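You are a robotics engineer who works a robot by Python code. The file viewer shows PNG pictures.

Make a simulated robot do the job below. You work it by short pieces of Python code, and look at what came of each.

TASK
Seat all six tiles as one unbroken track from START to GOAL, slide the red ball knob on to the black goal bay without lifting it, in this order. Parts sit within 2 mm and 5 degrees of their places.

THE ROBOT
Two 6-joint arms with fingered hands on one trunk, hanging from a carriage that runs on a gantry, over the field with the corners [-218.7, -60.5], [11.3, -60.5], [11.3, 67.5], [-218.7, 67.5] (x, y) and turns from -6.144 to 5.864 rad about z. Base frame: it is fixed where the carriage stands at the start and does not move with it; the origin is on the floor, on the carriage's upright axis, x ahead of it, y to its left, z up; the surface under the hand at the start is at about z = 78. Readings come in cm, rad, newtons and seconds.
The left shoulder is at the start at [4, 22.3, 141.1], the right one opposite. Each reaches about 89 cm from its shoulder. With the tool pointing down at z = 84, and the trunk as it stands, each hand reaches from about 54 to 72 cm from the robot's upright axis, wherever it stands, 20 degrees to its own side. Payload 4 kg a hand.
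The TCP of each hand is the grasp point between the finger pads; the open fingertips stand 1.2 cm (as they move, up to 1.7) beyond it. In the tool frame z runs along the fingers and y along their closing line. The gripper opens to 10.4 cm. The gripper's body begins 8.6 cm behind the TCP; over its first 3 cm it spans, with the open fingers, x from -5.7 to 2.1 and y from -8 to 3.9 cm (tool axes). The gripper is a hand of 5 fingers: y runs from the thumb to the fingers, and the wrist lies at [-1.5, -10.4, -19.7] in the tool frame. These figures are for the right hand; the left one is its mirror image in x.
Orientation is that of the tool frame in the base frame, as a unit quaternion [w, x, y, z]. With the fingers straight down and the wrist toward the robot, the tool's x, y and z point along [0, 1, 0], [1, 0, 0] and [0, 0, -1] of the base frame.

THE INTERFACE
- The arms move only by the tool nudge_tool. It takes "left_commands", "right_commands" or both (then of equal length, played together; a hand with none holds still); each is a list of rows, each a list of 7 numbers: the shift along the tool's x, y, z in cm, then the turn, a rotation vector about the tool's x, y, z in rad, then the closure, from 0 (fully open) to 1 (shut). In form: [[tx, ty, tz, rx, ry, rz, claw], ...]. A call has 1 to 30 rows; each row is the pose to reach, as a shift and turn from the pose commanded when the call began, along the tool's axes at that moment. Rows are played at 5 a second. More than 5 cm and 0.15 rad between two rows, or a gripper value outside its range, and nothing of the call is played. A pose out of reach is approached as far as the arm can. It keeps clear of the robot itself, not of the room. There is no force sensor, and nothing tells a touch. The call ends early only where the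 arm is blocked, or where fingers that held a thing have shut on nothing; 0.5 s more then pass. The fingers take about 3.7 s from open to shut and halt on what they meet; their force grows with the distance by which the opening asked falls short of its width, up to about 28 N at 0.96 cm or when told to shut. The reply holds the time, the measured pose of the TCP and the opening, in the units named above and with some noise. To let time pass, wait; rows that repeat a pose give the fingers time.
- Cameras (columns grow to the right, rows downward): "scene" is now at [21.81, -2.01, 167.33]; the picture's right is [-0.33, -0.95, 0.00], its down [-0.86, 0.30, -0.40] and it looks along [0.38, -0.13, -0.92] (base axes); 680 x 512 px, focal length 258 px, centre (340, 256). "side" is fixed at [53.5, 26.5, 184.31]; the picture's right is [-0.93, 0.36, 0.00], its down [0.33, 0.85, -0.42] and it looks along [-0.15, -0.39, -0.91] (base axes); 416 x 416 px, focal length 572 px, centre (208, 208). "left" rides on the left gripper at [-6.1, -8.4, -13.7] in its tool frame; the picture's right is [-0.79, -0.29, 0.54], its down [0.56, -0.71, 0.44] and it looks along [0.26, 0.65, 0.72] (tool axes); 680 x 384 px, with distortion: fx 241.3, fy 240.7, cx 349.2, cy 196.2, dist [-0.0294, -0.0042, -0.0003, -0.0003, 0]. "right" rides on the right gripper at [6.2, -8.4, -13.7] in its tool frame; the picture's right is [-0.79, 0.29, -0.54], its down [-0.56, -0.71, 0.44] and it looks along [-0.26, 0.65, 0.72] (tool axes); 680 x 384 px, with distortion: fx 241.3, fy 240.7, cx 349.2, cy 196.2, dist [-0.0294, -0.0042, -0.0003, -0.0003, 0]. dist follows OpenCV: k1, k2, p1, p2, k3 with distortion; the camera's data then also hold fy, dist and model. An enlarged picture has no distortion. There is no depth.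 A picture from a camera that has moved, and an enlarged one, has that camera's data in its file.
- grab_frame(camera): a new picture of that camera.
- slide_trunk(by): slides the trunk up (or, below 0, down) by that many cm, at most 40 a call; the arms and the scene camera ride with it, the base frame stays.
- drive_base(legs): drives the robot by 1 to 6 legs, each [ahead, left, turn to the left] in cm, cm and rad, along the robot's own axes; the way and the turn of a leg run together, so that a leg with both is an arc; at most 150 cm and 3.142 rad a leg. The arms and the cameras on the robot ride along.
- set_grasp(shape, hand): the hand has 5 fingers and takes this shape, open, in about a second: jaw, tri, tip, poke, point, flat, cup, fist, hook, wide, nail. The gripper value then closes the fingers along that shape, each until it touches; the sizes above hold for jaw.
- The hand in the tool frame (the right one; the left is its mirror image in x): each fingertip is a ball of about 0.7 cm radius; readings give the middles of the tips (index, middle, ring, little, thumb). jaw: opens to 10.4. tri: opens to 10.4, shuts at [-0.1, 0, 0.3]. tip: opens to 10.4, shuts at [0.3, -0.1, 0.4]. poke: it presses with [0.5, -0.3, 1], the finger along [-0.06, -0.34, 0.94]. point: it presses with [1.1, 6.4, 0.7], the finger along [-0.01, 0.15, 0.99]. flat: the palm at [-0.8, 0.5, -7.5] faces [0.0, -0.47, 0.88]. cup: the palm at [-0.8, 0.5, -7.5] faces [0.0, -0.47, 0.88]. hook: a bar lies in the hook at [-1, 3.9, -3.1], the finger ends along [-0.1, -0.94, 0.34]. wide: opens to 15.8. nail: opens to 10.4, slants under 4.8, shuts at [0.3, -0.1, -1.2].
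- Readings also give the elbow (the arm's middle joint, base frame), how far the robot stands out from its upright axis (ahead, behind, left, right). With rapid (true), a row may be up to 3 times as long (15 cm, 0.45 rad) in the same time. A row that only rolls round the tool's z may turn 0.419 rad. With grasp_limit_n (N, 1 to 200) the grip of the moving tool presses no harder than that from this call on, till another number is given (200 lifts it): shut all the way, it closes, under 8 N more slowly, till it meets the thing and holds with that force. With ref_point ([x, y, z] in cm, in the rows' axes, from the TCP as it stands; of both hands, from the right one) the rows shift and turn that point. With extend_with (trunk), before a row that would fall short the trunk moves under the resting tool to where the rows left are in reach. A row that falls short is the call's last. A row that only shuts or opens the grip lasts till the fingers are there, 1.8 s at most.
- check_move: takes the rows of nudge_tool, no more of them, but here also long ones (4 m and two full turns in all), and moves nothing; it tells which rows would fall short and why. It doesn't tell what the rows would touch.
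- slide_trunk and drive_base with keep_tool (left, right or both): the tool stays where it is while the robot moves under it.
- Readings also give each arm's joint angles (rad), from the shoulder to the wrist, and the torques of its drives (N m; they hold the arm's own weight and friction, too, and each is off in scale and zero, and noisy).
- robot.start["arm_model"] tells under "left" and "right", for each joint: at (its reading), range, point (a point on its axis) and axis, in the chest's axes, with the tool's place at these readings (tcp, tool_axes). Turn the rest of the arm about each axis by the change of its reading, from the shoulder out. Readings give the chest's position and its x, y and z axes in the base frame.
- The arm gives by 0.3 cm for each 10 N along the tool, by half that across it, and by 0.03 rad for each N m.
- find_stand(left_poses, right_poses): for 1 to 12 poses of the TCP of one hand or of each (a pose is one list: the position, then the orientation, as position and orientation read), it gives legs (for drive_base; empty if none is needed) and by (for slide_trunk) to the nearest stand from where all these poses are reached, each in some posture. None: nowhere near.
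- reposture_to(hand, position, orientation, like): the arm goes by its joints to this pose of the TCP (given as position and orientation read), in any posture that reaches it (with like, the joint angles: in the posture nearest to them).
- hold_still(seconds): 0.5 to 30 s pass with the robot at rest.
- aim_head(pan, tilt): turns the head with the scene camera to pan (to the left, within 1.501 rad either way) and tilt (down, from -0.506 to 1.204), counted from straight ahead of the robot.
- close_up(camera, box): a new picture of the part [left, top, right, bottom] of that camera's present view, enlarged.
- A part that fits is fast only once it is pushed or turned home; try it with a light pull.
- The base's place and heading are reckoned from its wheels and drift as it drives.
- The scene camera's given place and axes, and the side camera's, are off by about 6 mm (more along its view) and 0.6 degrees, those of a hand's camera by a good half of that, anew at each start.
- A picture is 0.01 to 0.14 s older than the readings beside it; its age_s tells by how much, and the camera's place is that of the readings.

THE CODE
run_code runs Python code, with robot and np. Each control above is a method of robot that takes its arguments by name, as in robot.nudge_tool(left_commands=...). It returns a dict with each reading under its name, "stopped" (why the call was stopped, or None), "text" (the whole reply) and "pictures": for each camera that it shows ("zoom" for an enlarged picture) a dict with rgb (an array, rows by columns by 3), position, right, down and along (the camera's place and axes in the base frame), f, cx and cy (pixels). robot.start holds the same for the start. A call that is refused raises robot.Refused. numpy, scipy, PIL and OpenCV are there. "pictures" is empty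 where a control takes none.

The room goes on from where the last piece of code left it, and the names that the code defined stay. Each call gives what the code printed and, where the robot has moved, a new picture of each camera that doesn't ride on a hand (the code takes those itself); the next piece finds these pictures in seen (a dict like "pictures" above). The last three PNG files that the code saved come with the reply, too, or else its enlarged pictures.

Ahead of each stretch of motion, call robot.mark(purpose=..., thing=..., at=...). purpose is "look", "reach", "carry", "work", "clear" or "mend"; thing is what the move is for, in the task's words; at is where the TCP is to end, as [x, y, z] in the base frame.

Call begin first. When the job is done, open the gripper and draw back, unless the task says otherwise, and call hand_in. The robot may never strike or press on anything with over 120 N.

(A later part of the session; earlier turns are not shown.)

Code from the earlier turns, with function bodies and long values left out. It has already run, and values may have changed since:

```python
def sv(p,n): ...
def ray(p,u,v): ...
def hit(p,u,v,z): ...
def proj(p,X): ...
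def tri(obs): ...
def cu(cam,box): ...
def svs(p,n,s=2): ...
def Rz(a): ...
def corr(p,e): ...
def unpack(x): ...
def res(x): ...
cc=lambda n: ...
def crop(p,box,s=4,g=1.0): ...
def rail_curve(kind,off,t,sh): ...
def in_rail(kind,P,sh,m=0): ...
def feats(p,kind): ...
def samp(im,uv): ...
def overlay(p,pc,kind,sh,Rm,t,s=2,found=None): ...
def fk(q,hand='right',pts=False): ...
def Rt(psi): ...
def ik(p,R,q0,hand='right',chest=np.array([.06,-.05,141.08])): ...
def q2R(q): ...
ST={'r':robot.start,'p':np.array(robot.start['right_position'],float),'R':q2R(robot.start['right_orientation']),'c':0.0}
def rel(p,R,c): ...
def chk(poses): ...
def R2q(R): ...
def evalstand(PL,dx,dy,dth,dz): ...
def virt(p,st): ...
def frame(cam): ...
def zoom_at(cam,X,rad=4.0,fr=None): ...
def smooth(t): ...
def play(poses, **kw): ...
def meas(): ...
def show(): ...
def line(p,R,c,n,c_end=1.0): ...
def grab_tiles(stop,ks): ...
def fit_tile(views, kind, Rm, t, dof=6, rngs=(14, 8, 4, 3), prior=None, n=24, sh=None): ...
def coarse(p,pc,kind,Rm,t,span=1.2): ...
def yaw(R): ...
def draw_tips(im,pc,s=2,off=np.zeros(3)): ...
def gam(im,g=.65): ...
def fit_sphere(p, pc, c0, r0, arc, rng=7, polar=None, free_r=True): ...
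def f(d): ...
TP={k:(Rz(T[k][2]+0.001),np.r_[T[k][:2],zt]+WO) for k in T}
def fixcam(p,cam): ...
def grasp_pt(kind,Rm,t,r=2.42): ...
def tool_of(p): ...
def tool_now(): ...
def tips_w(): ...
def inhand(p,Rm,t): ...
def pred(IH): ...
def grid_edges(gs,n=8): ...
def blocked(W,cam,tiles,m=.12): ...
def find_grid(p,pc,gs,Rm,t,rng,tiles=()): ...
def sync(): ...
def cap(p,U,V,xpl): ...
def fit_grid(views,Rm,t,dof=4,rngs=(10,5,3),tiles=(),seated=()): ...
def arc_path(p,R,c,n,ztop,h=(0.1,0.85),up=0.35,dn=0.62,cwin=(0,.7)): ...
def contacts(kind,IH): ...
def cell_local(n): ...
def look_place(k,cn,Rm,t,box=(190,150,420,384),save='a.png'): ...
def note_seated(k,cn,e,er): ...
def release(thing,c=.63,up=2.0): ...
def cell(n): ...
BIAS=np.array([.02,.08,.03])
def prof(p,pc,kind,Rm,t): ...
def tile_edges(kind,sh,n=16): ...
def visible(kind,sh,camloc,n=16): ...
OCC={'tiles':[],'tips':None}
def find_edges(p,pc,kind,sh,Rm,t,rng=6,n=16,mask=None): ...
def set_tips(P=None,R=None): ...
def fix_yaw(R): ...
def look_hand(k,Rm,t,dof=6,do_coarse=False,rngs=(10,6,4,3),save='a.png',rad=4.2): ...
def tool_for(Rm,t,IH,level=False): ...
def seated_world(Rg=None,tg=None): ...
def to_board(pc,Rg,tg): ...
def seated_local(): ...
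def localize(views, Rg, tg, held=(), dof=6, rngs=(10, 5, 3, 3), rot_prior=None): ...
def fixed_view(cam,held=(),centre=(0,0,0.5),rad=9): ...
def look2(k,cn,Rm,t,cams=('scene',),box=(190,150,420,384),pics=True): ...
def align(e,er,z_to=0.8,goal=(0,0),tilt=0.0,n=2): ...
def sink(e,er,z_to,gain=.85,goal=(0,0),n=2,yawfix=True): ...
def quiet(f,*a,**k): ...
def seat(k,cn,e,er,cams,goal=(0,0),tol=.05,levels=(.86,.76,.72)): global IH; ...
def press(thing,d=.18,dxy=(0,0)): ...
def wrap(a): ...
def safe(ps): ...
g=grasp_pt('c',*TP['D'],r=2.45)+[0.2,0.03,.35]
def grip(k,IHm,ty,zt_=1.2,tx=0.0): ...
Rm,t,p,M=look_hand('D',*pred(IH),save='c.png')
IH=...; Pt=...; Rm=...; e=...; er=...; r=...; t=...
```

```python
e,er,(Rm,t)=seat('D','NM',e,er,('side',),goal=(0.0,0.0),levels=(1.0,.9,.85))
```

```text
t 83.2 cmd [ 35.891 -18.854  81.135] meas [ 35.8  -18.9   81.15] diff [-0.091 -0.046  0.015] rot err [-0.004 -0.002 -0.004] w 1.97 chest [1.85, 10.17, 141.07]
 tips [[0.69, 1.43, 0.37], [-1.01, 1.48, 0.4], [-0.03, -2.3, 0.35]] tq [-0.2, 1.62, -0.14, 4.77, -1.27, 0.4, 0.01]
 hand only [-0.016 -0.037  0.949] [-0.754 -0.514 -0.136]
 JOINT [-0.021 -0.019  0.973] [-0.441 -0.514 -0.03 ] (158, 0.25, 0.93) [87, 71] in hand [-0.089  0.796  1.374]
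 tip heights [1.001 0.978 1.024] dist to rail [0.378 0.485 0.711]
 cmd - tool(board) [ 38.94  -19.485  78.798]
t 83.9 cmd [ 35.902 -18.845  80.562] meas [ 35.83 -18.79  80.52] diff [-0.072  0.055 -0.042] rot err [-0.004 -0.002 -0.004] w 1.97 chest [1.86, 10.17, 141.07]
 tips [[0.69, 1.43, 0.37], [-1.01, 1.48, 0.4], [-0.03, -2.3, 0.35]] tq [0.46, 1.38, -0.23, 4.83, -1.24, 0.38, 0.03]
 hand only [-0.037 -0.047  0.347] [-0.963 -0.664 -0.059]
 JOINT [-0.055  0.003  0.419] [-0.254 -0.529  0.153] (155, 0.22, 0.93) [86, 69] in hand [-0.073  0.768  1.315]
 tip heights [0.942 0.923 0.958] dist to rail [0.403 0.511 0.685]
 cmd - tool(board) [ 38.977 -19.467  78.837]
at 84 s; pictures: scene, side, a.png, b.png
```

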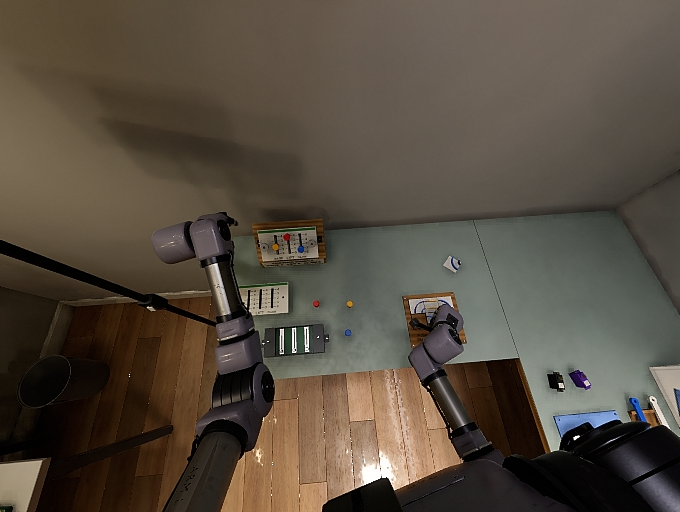

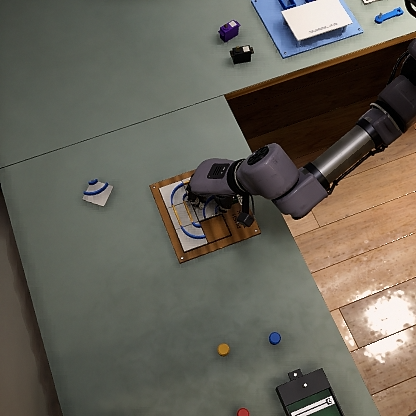

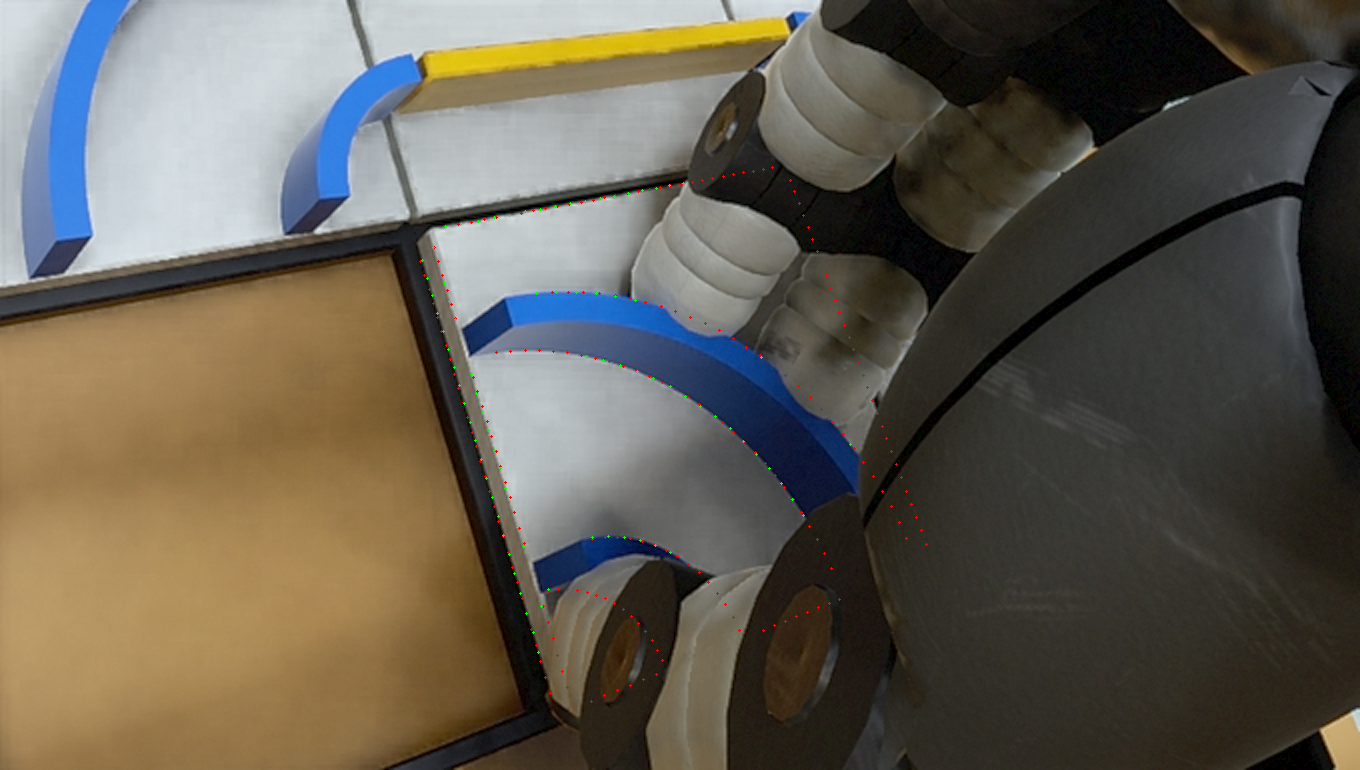

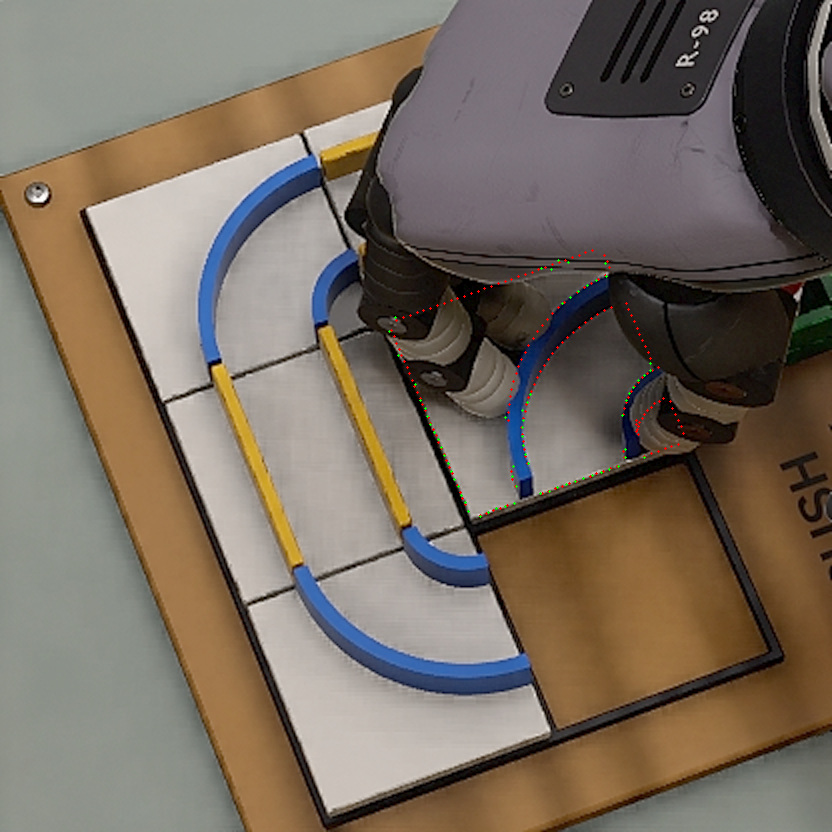

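```python
press('third curved tile',.17,(.04,0))
IH,e,er,(Rm,t)=quiet(look2,'D','NM',*pred(IH),cams=('side',),pics=False)
assert e[2]<.5
release('third curved tile',up=2.6)
_,e,er,_=quiet(look2,'D','NM',Rm,t,cams=('side',)); note_seated('D','NM',e,er*[0,0,1])
assert e[2]<.52
g=grasp_pt('c',*TP['C'],r=2.5)+[0.15,0.03,.35]
robot.mark(purpose='reach',thing='last curved tile',at=[float(v) for v in g-[0,0,.3]])
r=robot.set_grasp(shape='tip',hand='right');ST['r']=r;ST['c']=0.0;print(r['stopped'],r['right_fingertips']);show()
```

```text
t 84.5 cmd [ 35.942 -18.845  80.392] meas [ 35.86 -18.86  80.41] diff [-0.082 -0.015  0.018] rot err [-0.006 -0.002 -0.004] w 1.97 chest [1.86, 10.17, 141.08]
 tips [[0.69, 1.43, 0.37], [-1.01, 1.48, 0.4], [-0.03, -2.3, 0.35]] tq [-0.62, 0.66, -0.1, 3.53, -0.87, 0.32, 0.0]
 hand only [ 0.049 -0.04   0.359] [-0.89  -0.231 -0.224]
 JOINT [ 0.034 -0.006  0.414] [-0.42  -0.175 -0.108] (146, 0.23, 0.92) [85, 61] in hand [-0.094  0.751  1.296]
 tip heights [0.928 0.9   0.932] dist to rail [0.418 0.524 0.671]
 cmd - tool(board) [ 38.899 -19.461  78.692]
t 86.7 cmd [ 35.942 -18.845  82.992] meas [ 35.97 -18.83  83.13] diff [0.028 0.015 0.138] rot err [-0.004 -0.002 -0.004] w 3.71 chest [1.86, 10.17, 141.07]
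 tips [[0.78, 2.62, 0.44], [-1.08, 2.63, 0.4], [0.06, -2.78, 0.34]] tq [-0.17, 0.96, -0.08, 4.66, -1.2, 0.32, 0.0]
 hand only [0.029 0.013 0.408] [-0.641  0.054 -0.272]
 JOINT [0.028 0.011 0.408] [-0.517 -0.034 -0.211] (262, 0.19, 0.99) [144, 118] in hand [-0.09   0.733  3.836]
 tip heights [3.407 3.443 3.479] dist to rail [1.609 1.672 1.096]
 cmd - tool(board) [ 38.91  -19.49   78.757]
None [[1.13, 5.66, 0.34], [-0.94, -0.42, -4.42], [-2.6, -0.82, -5.62], [-4.17, -1.02, -6.18], [0.06, -5.76, 0.17]]
t 87.6 cmd [ 35.942 -18.845  82.992] meas [ 35.97 -18.82  83.1 ] diff [0.028 0.025 0.108] rot err [-0.004 -0.002 -0.004] w 9.48 chest [1.86, 10.17, 141.07]
 tips [[1.13, 5.66, 0.34], [-0.94, -0.42, -4.42], [0.06, -5.76, 0.17]] tq [0.02, 1.1, -0.06, 4.88, -1.2, 0.37, -0.02]
at 88 s; pictures: scene, side, a.png, b.png
```

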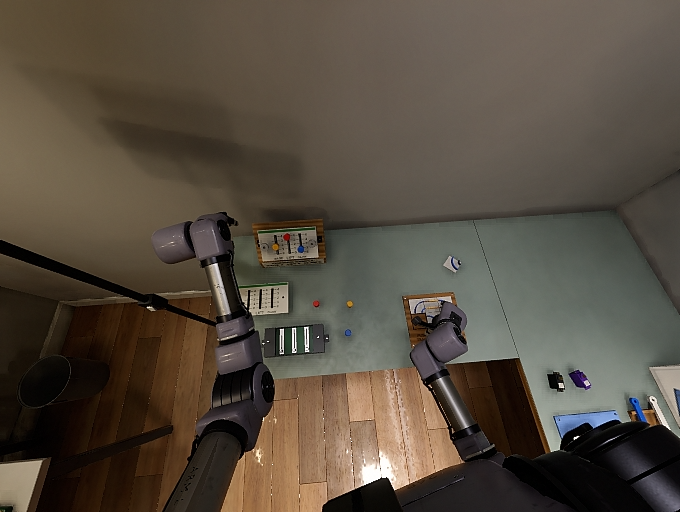

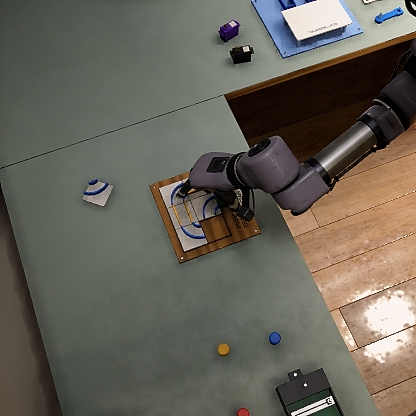

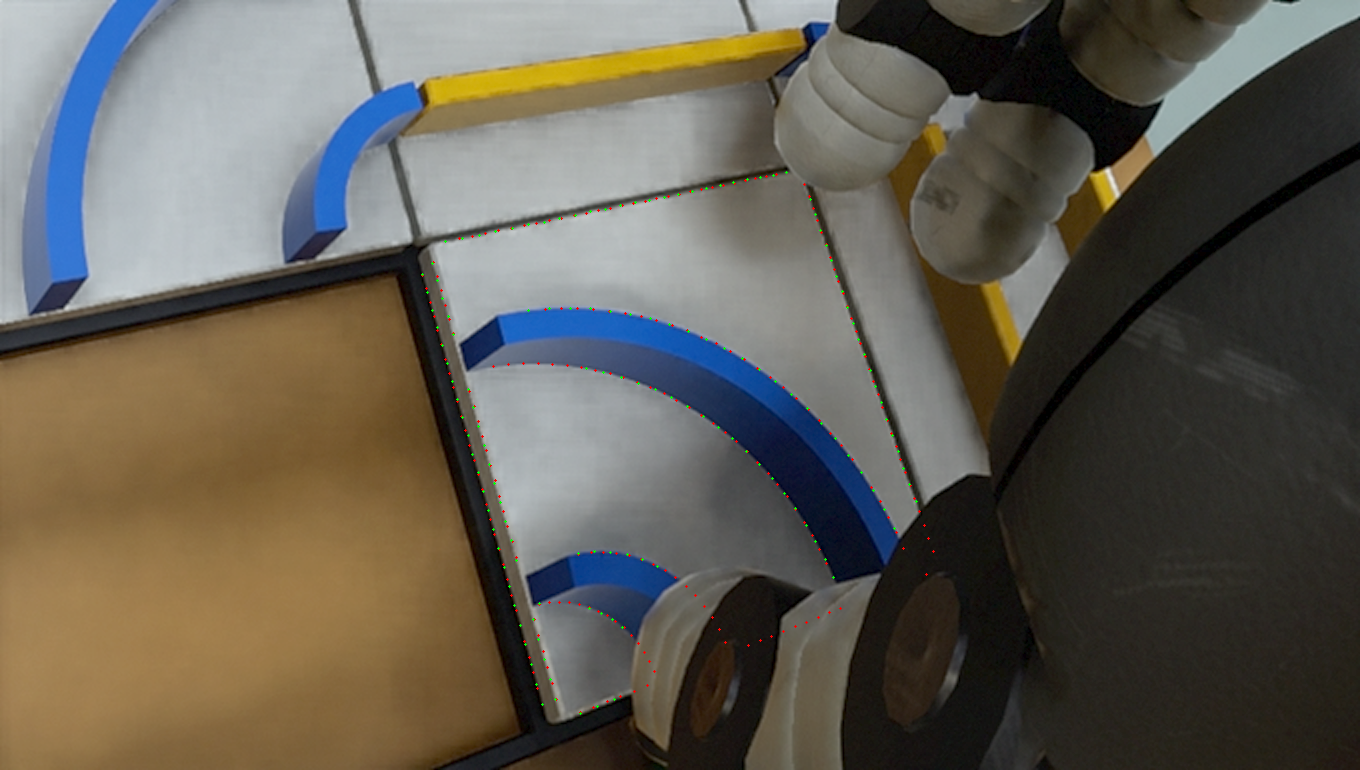

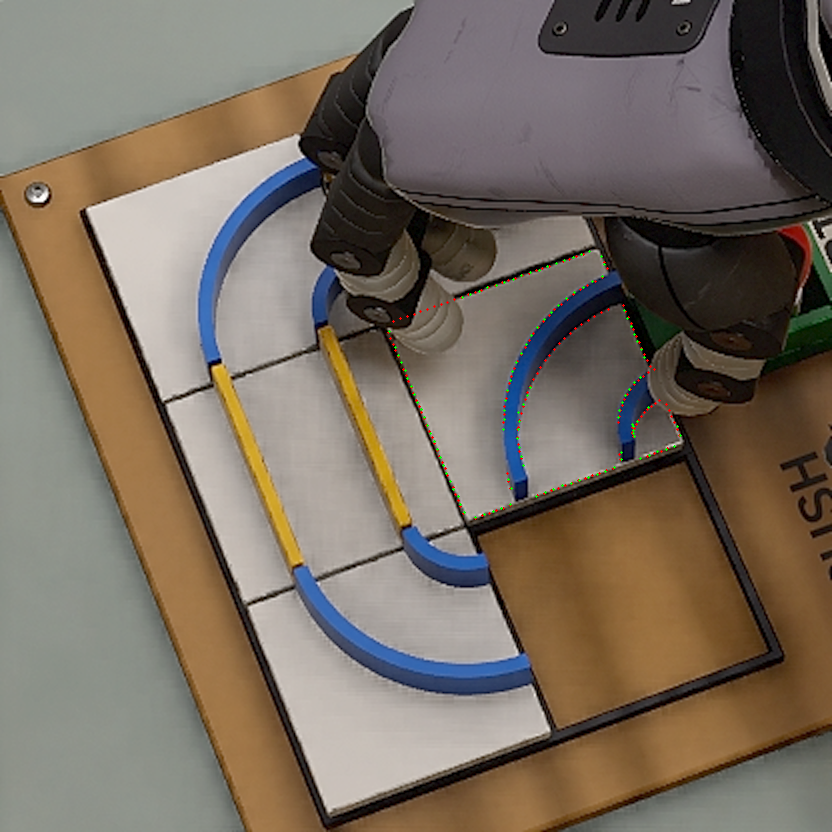

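```python
Rc_,tc_=cell('NL');gp=grasp_pt('c',Rc_,tc_,2.5)
for psi in (-56,-52,-48):
    P_=gp-Rt(psi)@np.array([.35,0,0])
    print(psi,chk([(P_[0]+2,P_[1],83,psi),(P_[0]-.4,P_[1]+.5,83,psi),(P_[0]-.4,P_[1]+.5,80.3,psi)]).split('\n')[0])
    if psi==-56: ok=chk([(P_[0]+2,P_[1],83,psi),(P_[0]-.4,P_[1]+.5,83,psi),(P_[0]-.4,P_[1]+.5,80.3,psi)]).startswith('every')
def contacts(kind,IH):
    ft=np.array(ST['r']['right_fingertips'])[[0,1,4] if ST['r']['right_shape']=='tri' else [0,4]];L=(ft-IH[1])@IH[0]
    o=np.abs(L[:,1]) if kind=='s' else np.abs(np.hypot(L[:,0]+2.5,L[:,1]+2.5)-2.5)
    print(' tip heights',L[:,2],'dist to rail',o-1.35,'off diagonal',(L[:,1]-L[:,0])/2**.5)
if ok:
    psiC=wrap(yaw(TP['C'][0])+225)-10
    P_=g-Rt(psiC)@np.array([.35,0,0])
    r=play(safe(arc_path(P_-BIAS*[0,.5,1],Rt(psiC),0.62,18,83.0,h=(0,.78),dn=.64,cwin=(0,.66)))); show()
    OCC['tiles']=seated_world()
    Rm,t,p,M=look_hand('C',*TP['C'],dof=4,do_coarse=True); IH=inhand(p,Rm,t);contacts('c',IH)
```

```text
-56 every row is in reach
-52 every row is in reach
-48 every row is in reach
t 96.1 cmd [ 55.565 -31.997  80.088] meas [ 55.59 -32.04  80.07] diff [ 0.025 -0.043 -0.018] rot err [0.002 0.004 0.005] w 4.12 chest [1.86, 10.17, 141.07]
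 tips [[0.73, 2.56, 0.44], [-0.99, -0.36, -4.59], [0.0, -2.82, 0.25]] tq [11.13, 5.91, -0.15, 4.11, -1.29, -0.19, -0.04]
 hand fit C [ 55.9   -30.883  78.671] yaw 48.2 n [0. 0. 1.] (121, 0.21, 1.0)
 tool [ 55.541 -31.961  80.112] in hand [ 0.244 -1.11   1.442] rot [144.487  -0.06    0.196]
 tip heights [0.996 1.194] dist to rail [0.944 1.411] off diagonal [ 0.123 -0.045]
at 96 s; pictures: scene, side, a.png
```

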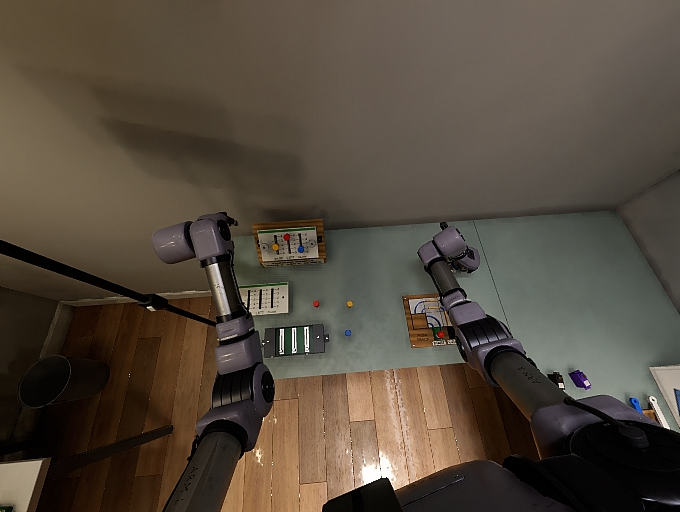

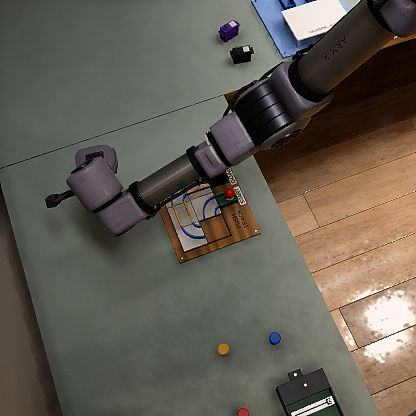

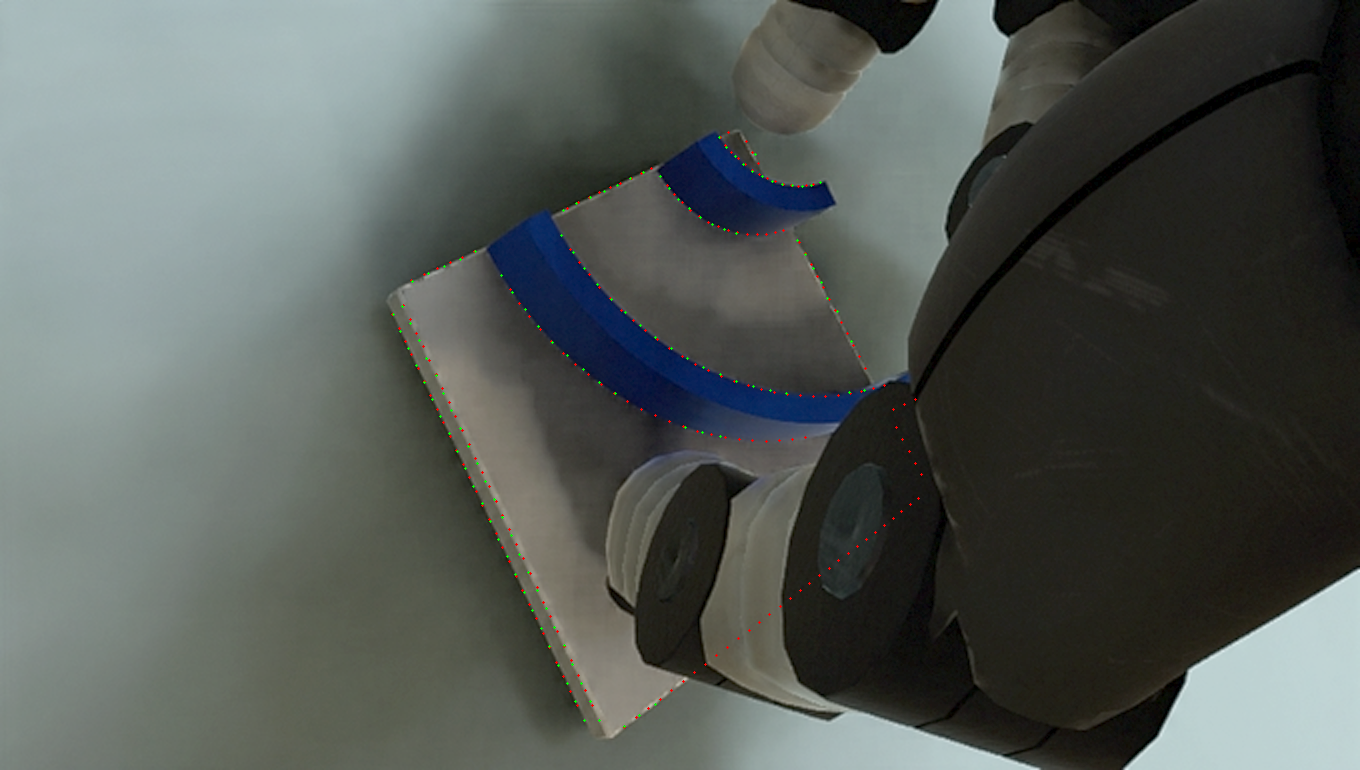

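```python
def set_tips(P=None,R=None):
    if P is None: P,R=tool_now()
    ft=np.array(ST['r']['right_fingertips']);o=[]
    for i,sg,rad in ((0,1,.75),(1,1,.75),(4,-1,.9)):
        o+=[(P+R@ft[i],rad),(P+R@(ft[i]+[0,sg*.45,-.8]),rad+.1),(P+R@(ft[i]+[0,sg*.85,-1.6]),rad+.25)]
    OCC['tips']=o
grip('C',IH,-1.07,zt_=1.2,tx=.21)
Rm,t,p,M=look_hand('C',Rm,t,dof=6); IH=inhand(p,Rm,t);contacts('c',IH)
```

```text
corr [ 0.039  0.036 -0.242]
t 98.2 cmd [ 55.603 -31.961  79.946] meas [ 55.48 -31.85  79.97] diff [-0.123  0.111  0.024] rot err [ 0.     0.004 -0.005] w 2.03 chest [1.86, 10.17, 141.07]
 tips [[0.67, 1.66, 0.46], [-0.98, -0.31, -5.27], [-0.13, -2.02, 0.3]] tq [11.44, 6.42, -0.15, 3.67, -1.09, -0.12, -0.07]
 hand fit C [ 55.782 -30.802  78.721] yaw 50.91 n [ 0.016 -0.013  1.   ] (101, 0.22, 1.0)
 tool [ 55.563 -31.936  79.971] in hand [ 0.087 -1.15   1.252] rot [147.698   0.534  -0.851]
 tip heights [0.827 0.941] dist to rail [0.471 0.594] off diagonal [0.059 0.032]
at 98 s; pictures: scene, side, a.png
```

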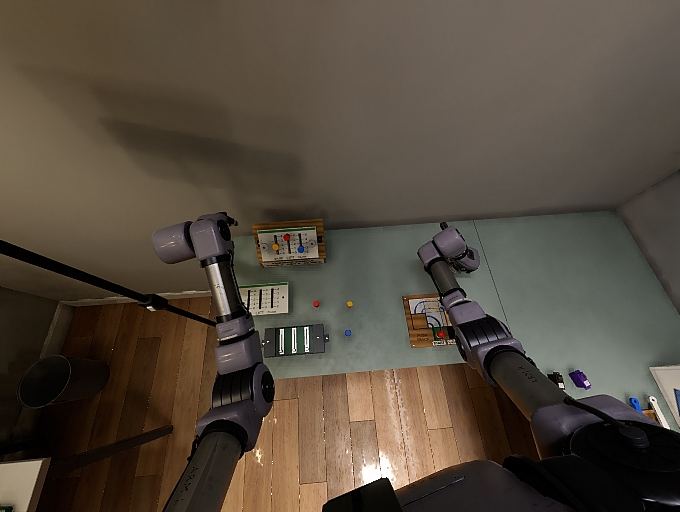

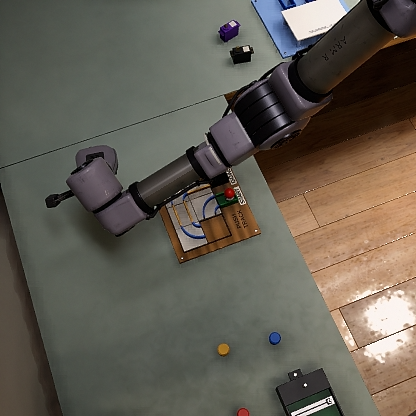

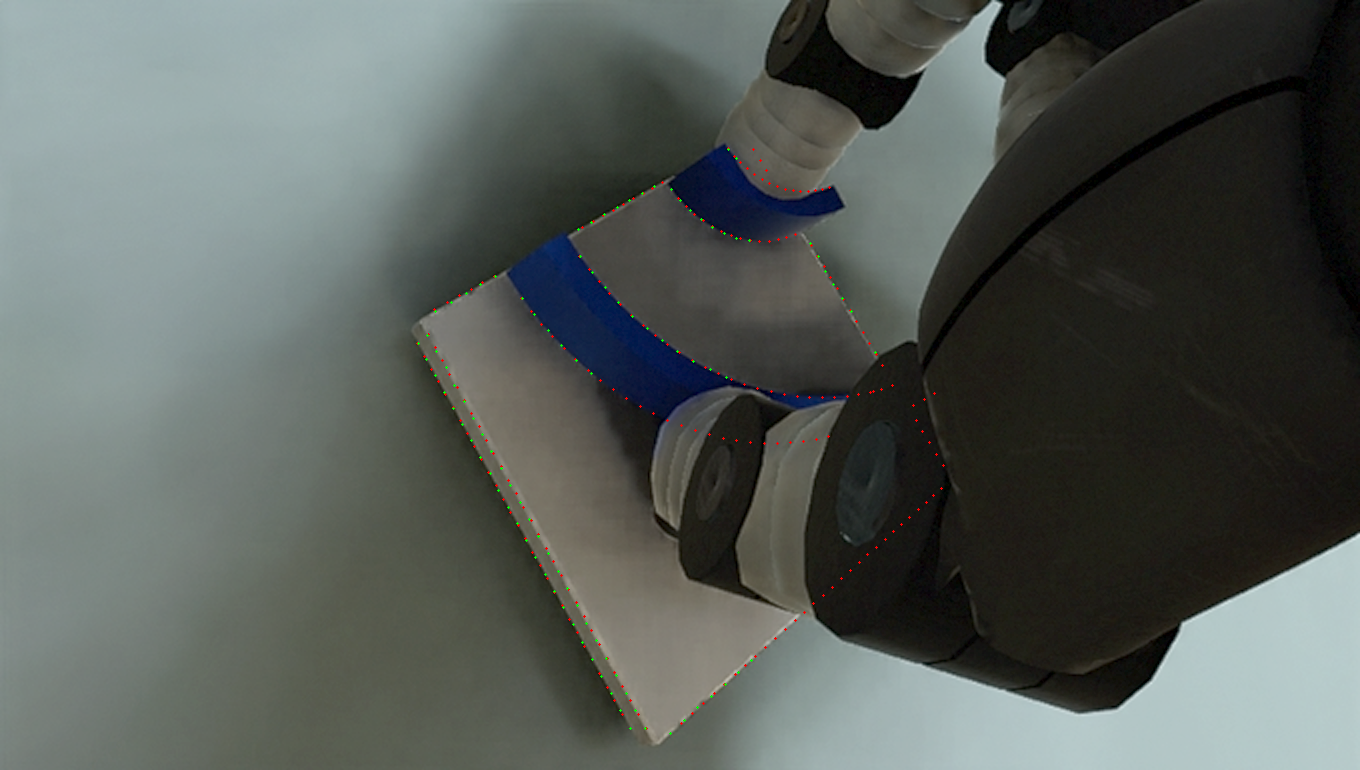

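```python
Pt,Rtg=tool_for(*cell('NL'),IH,True)
robot.mark(purpose='carry',thing='last curved tile',at=[float(v) for v in Pt])
r=play(line(ST['p']+[0,0,2.3],ST['R'],1.0,4),grasp_limit_n=3.2); show()
Rm,t,p,M=look_hand('C',*pred(IH),save='a.png'); IH=inhand(p,Rm,t);contacts('c',IH)
```

```text
t 99.3 cmd [ 55.603 -31.961  82.246] meas [ 55.52 -31.89  82.22] diff [-0.083  0.071 -0.026] rot err [ 0.     0.004 -0.005] w 2.0 chest [1.86, 10.17, 141.07]
 tips [[0.69, 1.69, 0.33], [-1.07, -0.24, -5.58], [-0.02, -1.97, 0.38]] tq [11.46, 6.66, -0.15, 3.84, -1.24, -0.1, -0.05]
 hand fit C [ 55.845 -30.689  81.012] yaw 49.74 n [ 0.032 -0.002  0.999] (80, 0.22, 0.99)
 tool [ 55.585 -31.811  82.253] in hand [ 0.131 -1.143  1.242] rot [146.474  -0.173  -1.611]
 tip heights [0.919 0.86 ] dist to rail [0.498 0.529] off diagonal [0.041 0.007]
at 99 s; pictures: scene, side, a.png
```

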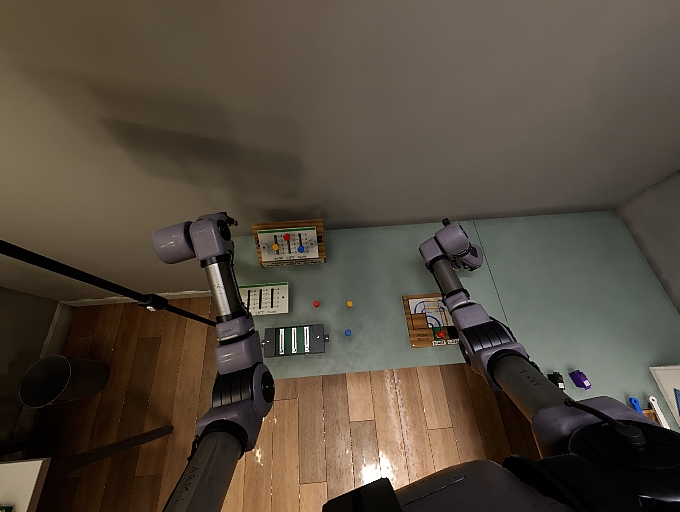

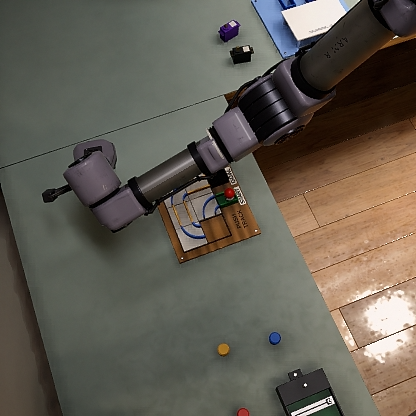

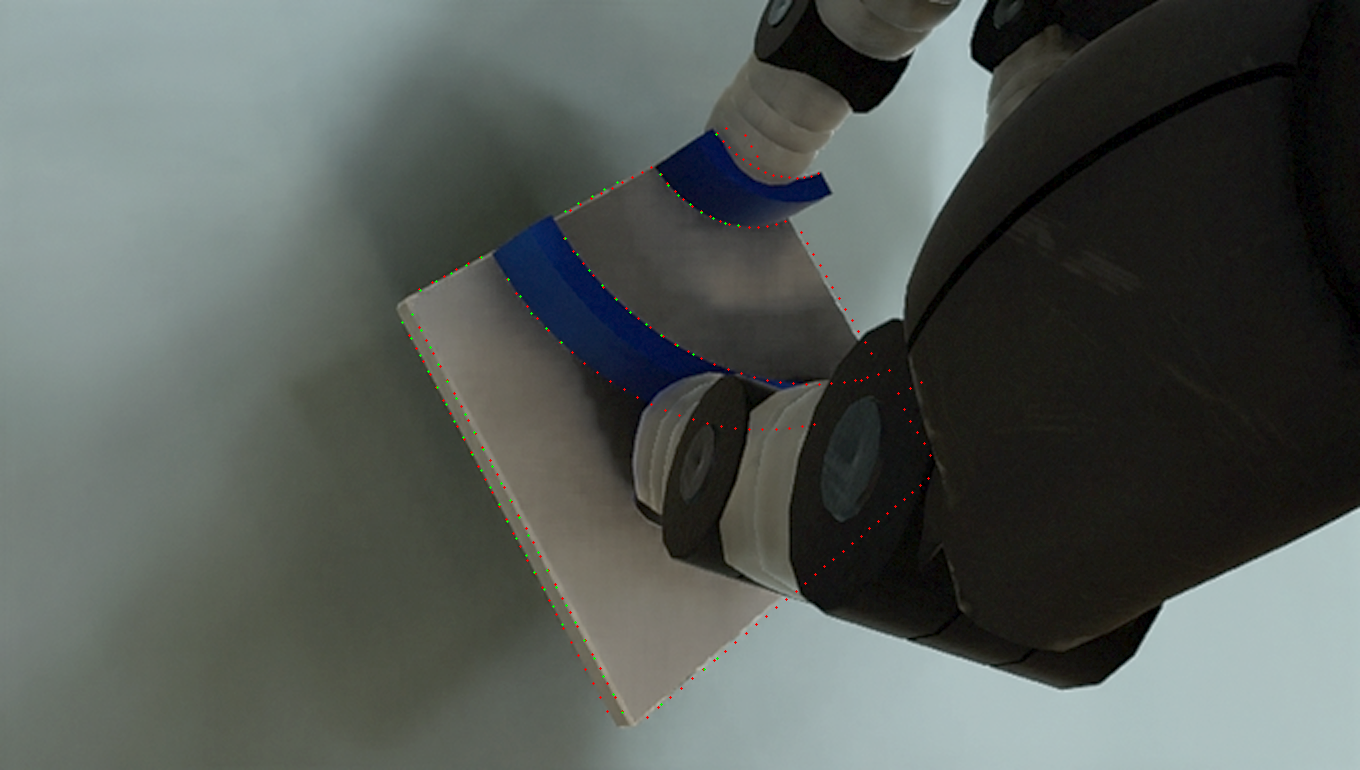

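```python
Pt,Rtg=tool_for(*cell('NL'),IH,True)
r=play(safe(arc_path(Pt+[-.35,.38,.65]-BIAS,Rtg,1.0,19,82.85,h=(0,.76),up=.22,dn=.72))); show()
if not r['stopped']: IH,e,er,(Rm,t)=look2('C','NL',*pred(IH),cams=('side',))
```

```text
t 103.5 cmd [ 36.548 -15.109  81.092] meas [ 36.42 -14.99  81.02] diff [-0.128  0.119 -0.072] rot err [-0.001  0.004 -0.004] w 2.13 chest [1.85, 10.17, 141.07]
 tips [[0.69, 1.69, 0.33], [-1.0, -0.29, -5.42], [-0.01, -1.96, 0.31]] tq [2.08, -0.11, -0.1, 4.76, -1.29, 0.3, 0.03]
 hand fit C [ 35.912 -13.881  79.913] yaw 89.0 n [0.012 0.009 1.   ] (104, 0.19, 1.0)
 tool [ 36.397 -14.936  81.166] in hand [ 0.17  -1.149  1.252] rot [146.05   -0.09   -0.715]
 board [ 38.773 -19.402  78.866] -0.47 [ 0.004 -0.002  1.   ] (275, 0.2, 0.97)
 hand only [-0.4    0.477  1.027] [-0.645  0.437 -0.536]
  side board [0.018 0.026 0.   ] -0.46 (312, 0.28, 0.95)
 JOINT [-0.398  0.468  1.017] [-0.742  0.966 -0.777] (176, 0.31, 0.98) [105, 71] in hand [ 0.167 -1.141  1.262]
 tip heights [0.949 0.946] dist to rail [0.487 0.529] off diagonal [0.037 0.04 ]
 cmd - tool(board) [ 38.94  -19.575  78.809]
at 104 s; pictures: scene, side, a.png, b.png
```

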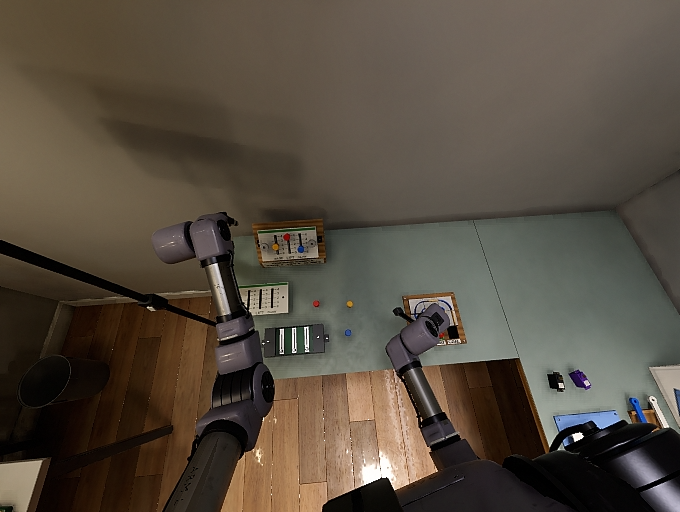

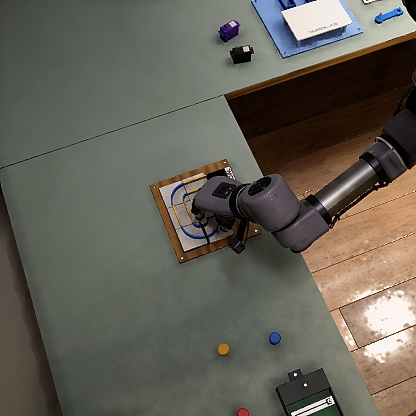

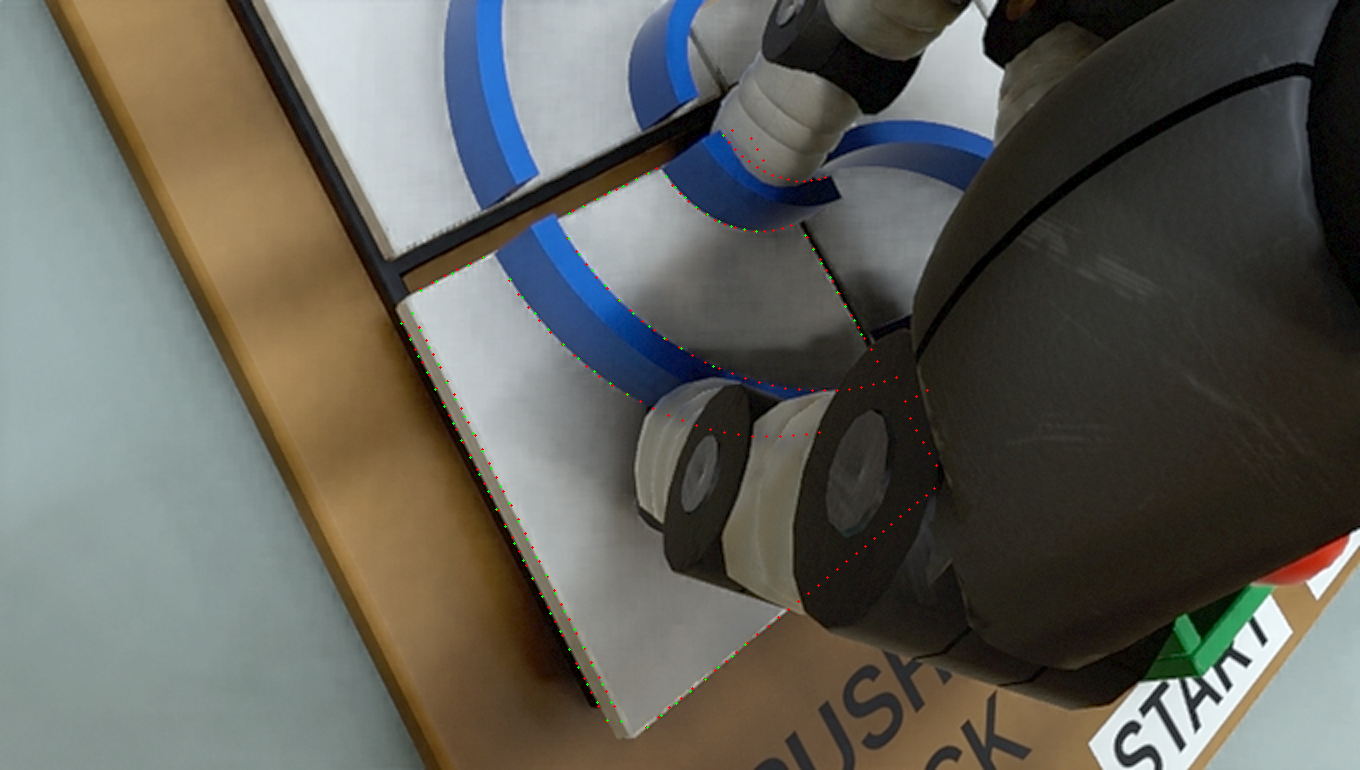

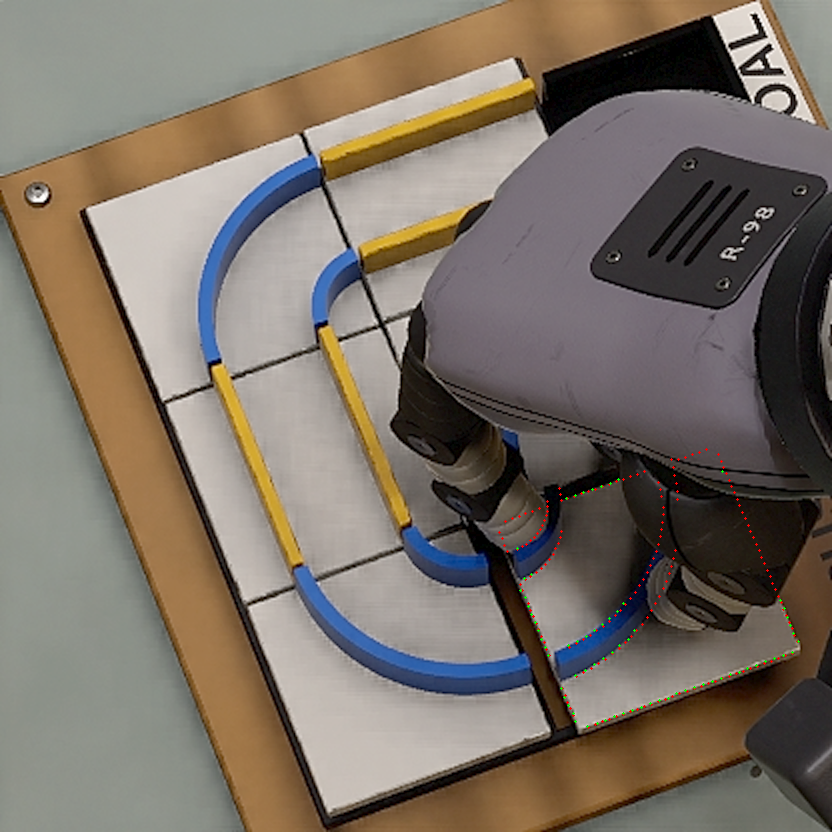

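```python
e,er,(Rm,t)=seat('C','NL',e,er,('side',),goal=(0.0,0.02),levels=(.92,.82,.76))
```

```text
t 104.2 cmd [ 36.938 -15.531  80.995] meas [ 36.81 -15.49  81.08] diff [-0.128  0.041  0.085] rot err [-0.001  0.002 -0.001] w 2.13 chest [1.85, 10.18, 141.07]
 tips [[0.69, 1.69, 0.33], [-1.0, -0.29, -5.42], [-0.01, -1.96, 0.31]] tq [1.75, -0.11, -0.08, 4.72, -1.38, 0.29, 0.04]
 hand only [-0.051 -0.048  1.002] [-0.712  0.456  0.395]
 JOINT [-0.049 -0.052  1.   ] [-0.745  1.083  0.132] (166, 0.29, 0.96) [102, 64] in hand [ 0.173 -1.146  1.243]
 tip heights [0.938 0.925] dist to rail [0.488 0.527] off diagonal [0.042 0.049]
 cmd - tool(board) [ 38.97  -19.475  78.747]
t 104.9 cmd [ 36.974 -15.477  80.815] meas [ 37.01 -15.47  80.96] diff [0.036 0.007 0.145] rot err [-0.002  0.001 -0.001] w 2.13 chest [1.86, 10.17, 141.07]
 tips [[0.69, 1.69, 0.33], [-1.0, -0.29, -5.42], [-0.01, -1.96, 0.31]] tq [1.25, -0.6, -0.07, 4.89, -1.26, 0.18, -0.01]
 hand only [0.062 0.05  0.852] [-0.93   0.599  0.414]
 JOINT [0.061 0.015 0.81 ] [-1.873  2.258 -0.367] (162, 0.34, 0.86) [97, 65] in hand [ 0.158 -1.127  1.268]
 tip heights [0.978 0.945] dist to rail [0.468 0.548] off diagonal [0.021 0.067]
 cmd - tool(board) [ 38.896 -19.518  78.726]
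t 105.3 cmd [ 36.935 -15.47   80.765] meas [ 37.   -15.46  80.94] diff [0.065 0.01  0.175] rot err [-0.002 -0.001  0.003] w 2.13 chest [1.86, 10.17, 141.07]
 tips [[0.69, 1.69, 0.33], [-1.0, -0.29, -5.42], [-0.01, -1.96, 0.31]] tq [1.4, -0.02, -0.18, 5.06, -1.21, 0.28, -0.02]
 hand only [0.042 0.038 0.794] [-0.949  0.265  0.925]
 JOINT [0.046 0.033 0.79 ] [-1.04   1.138  0.548] (169, 0.33, 0.9) [101, 68] in hand [ 0.172 -1.144  1.248]
 tip heights [0.948 0.928] dist to rail [0.485 0.531] off diagonal [0.039 0.053]
 cmd - tool(board) [ 38.866 -19.51   78.717]
t 105.9 cmd [ 36.912 -15.476  80.375] meas [ 36.95 -15.41  80.47] diff [0.038 0.066 0.095] rot err [-0.002 -0.001  0.003] w 2.13 chest [1.85, 10.17, 141.07]
 tips [[0.69, 1.69, 0.33], [-1.0, -0.29, -5.42], [-0.01, -1.96, 0.31]] tq [1.4, 0.0, -0.15, 4.37, -1.08, 0.46, 0.05]
 hand only [-0.004  0.004  0.415] [-0.46  -0.363  0.457]
 JOINT [-0.003 -0.008  0.397] [-0.556 -0.022  0.294] (172, 0.28, 0.97) [104, 68] in hand [ 0.152 -1.151  1.271]
 tip heights [0.955 0.957] dist to rail [0.501 0.516] off diagonal [-0.012  0.019]
 cmd - tool(board) [ 38.875 -19.486  78.693]
at 106 s; pictures: scene, side, a.png, b.png
```

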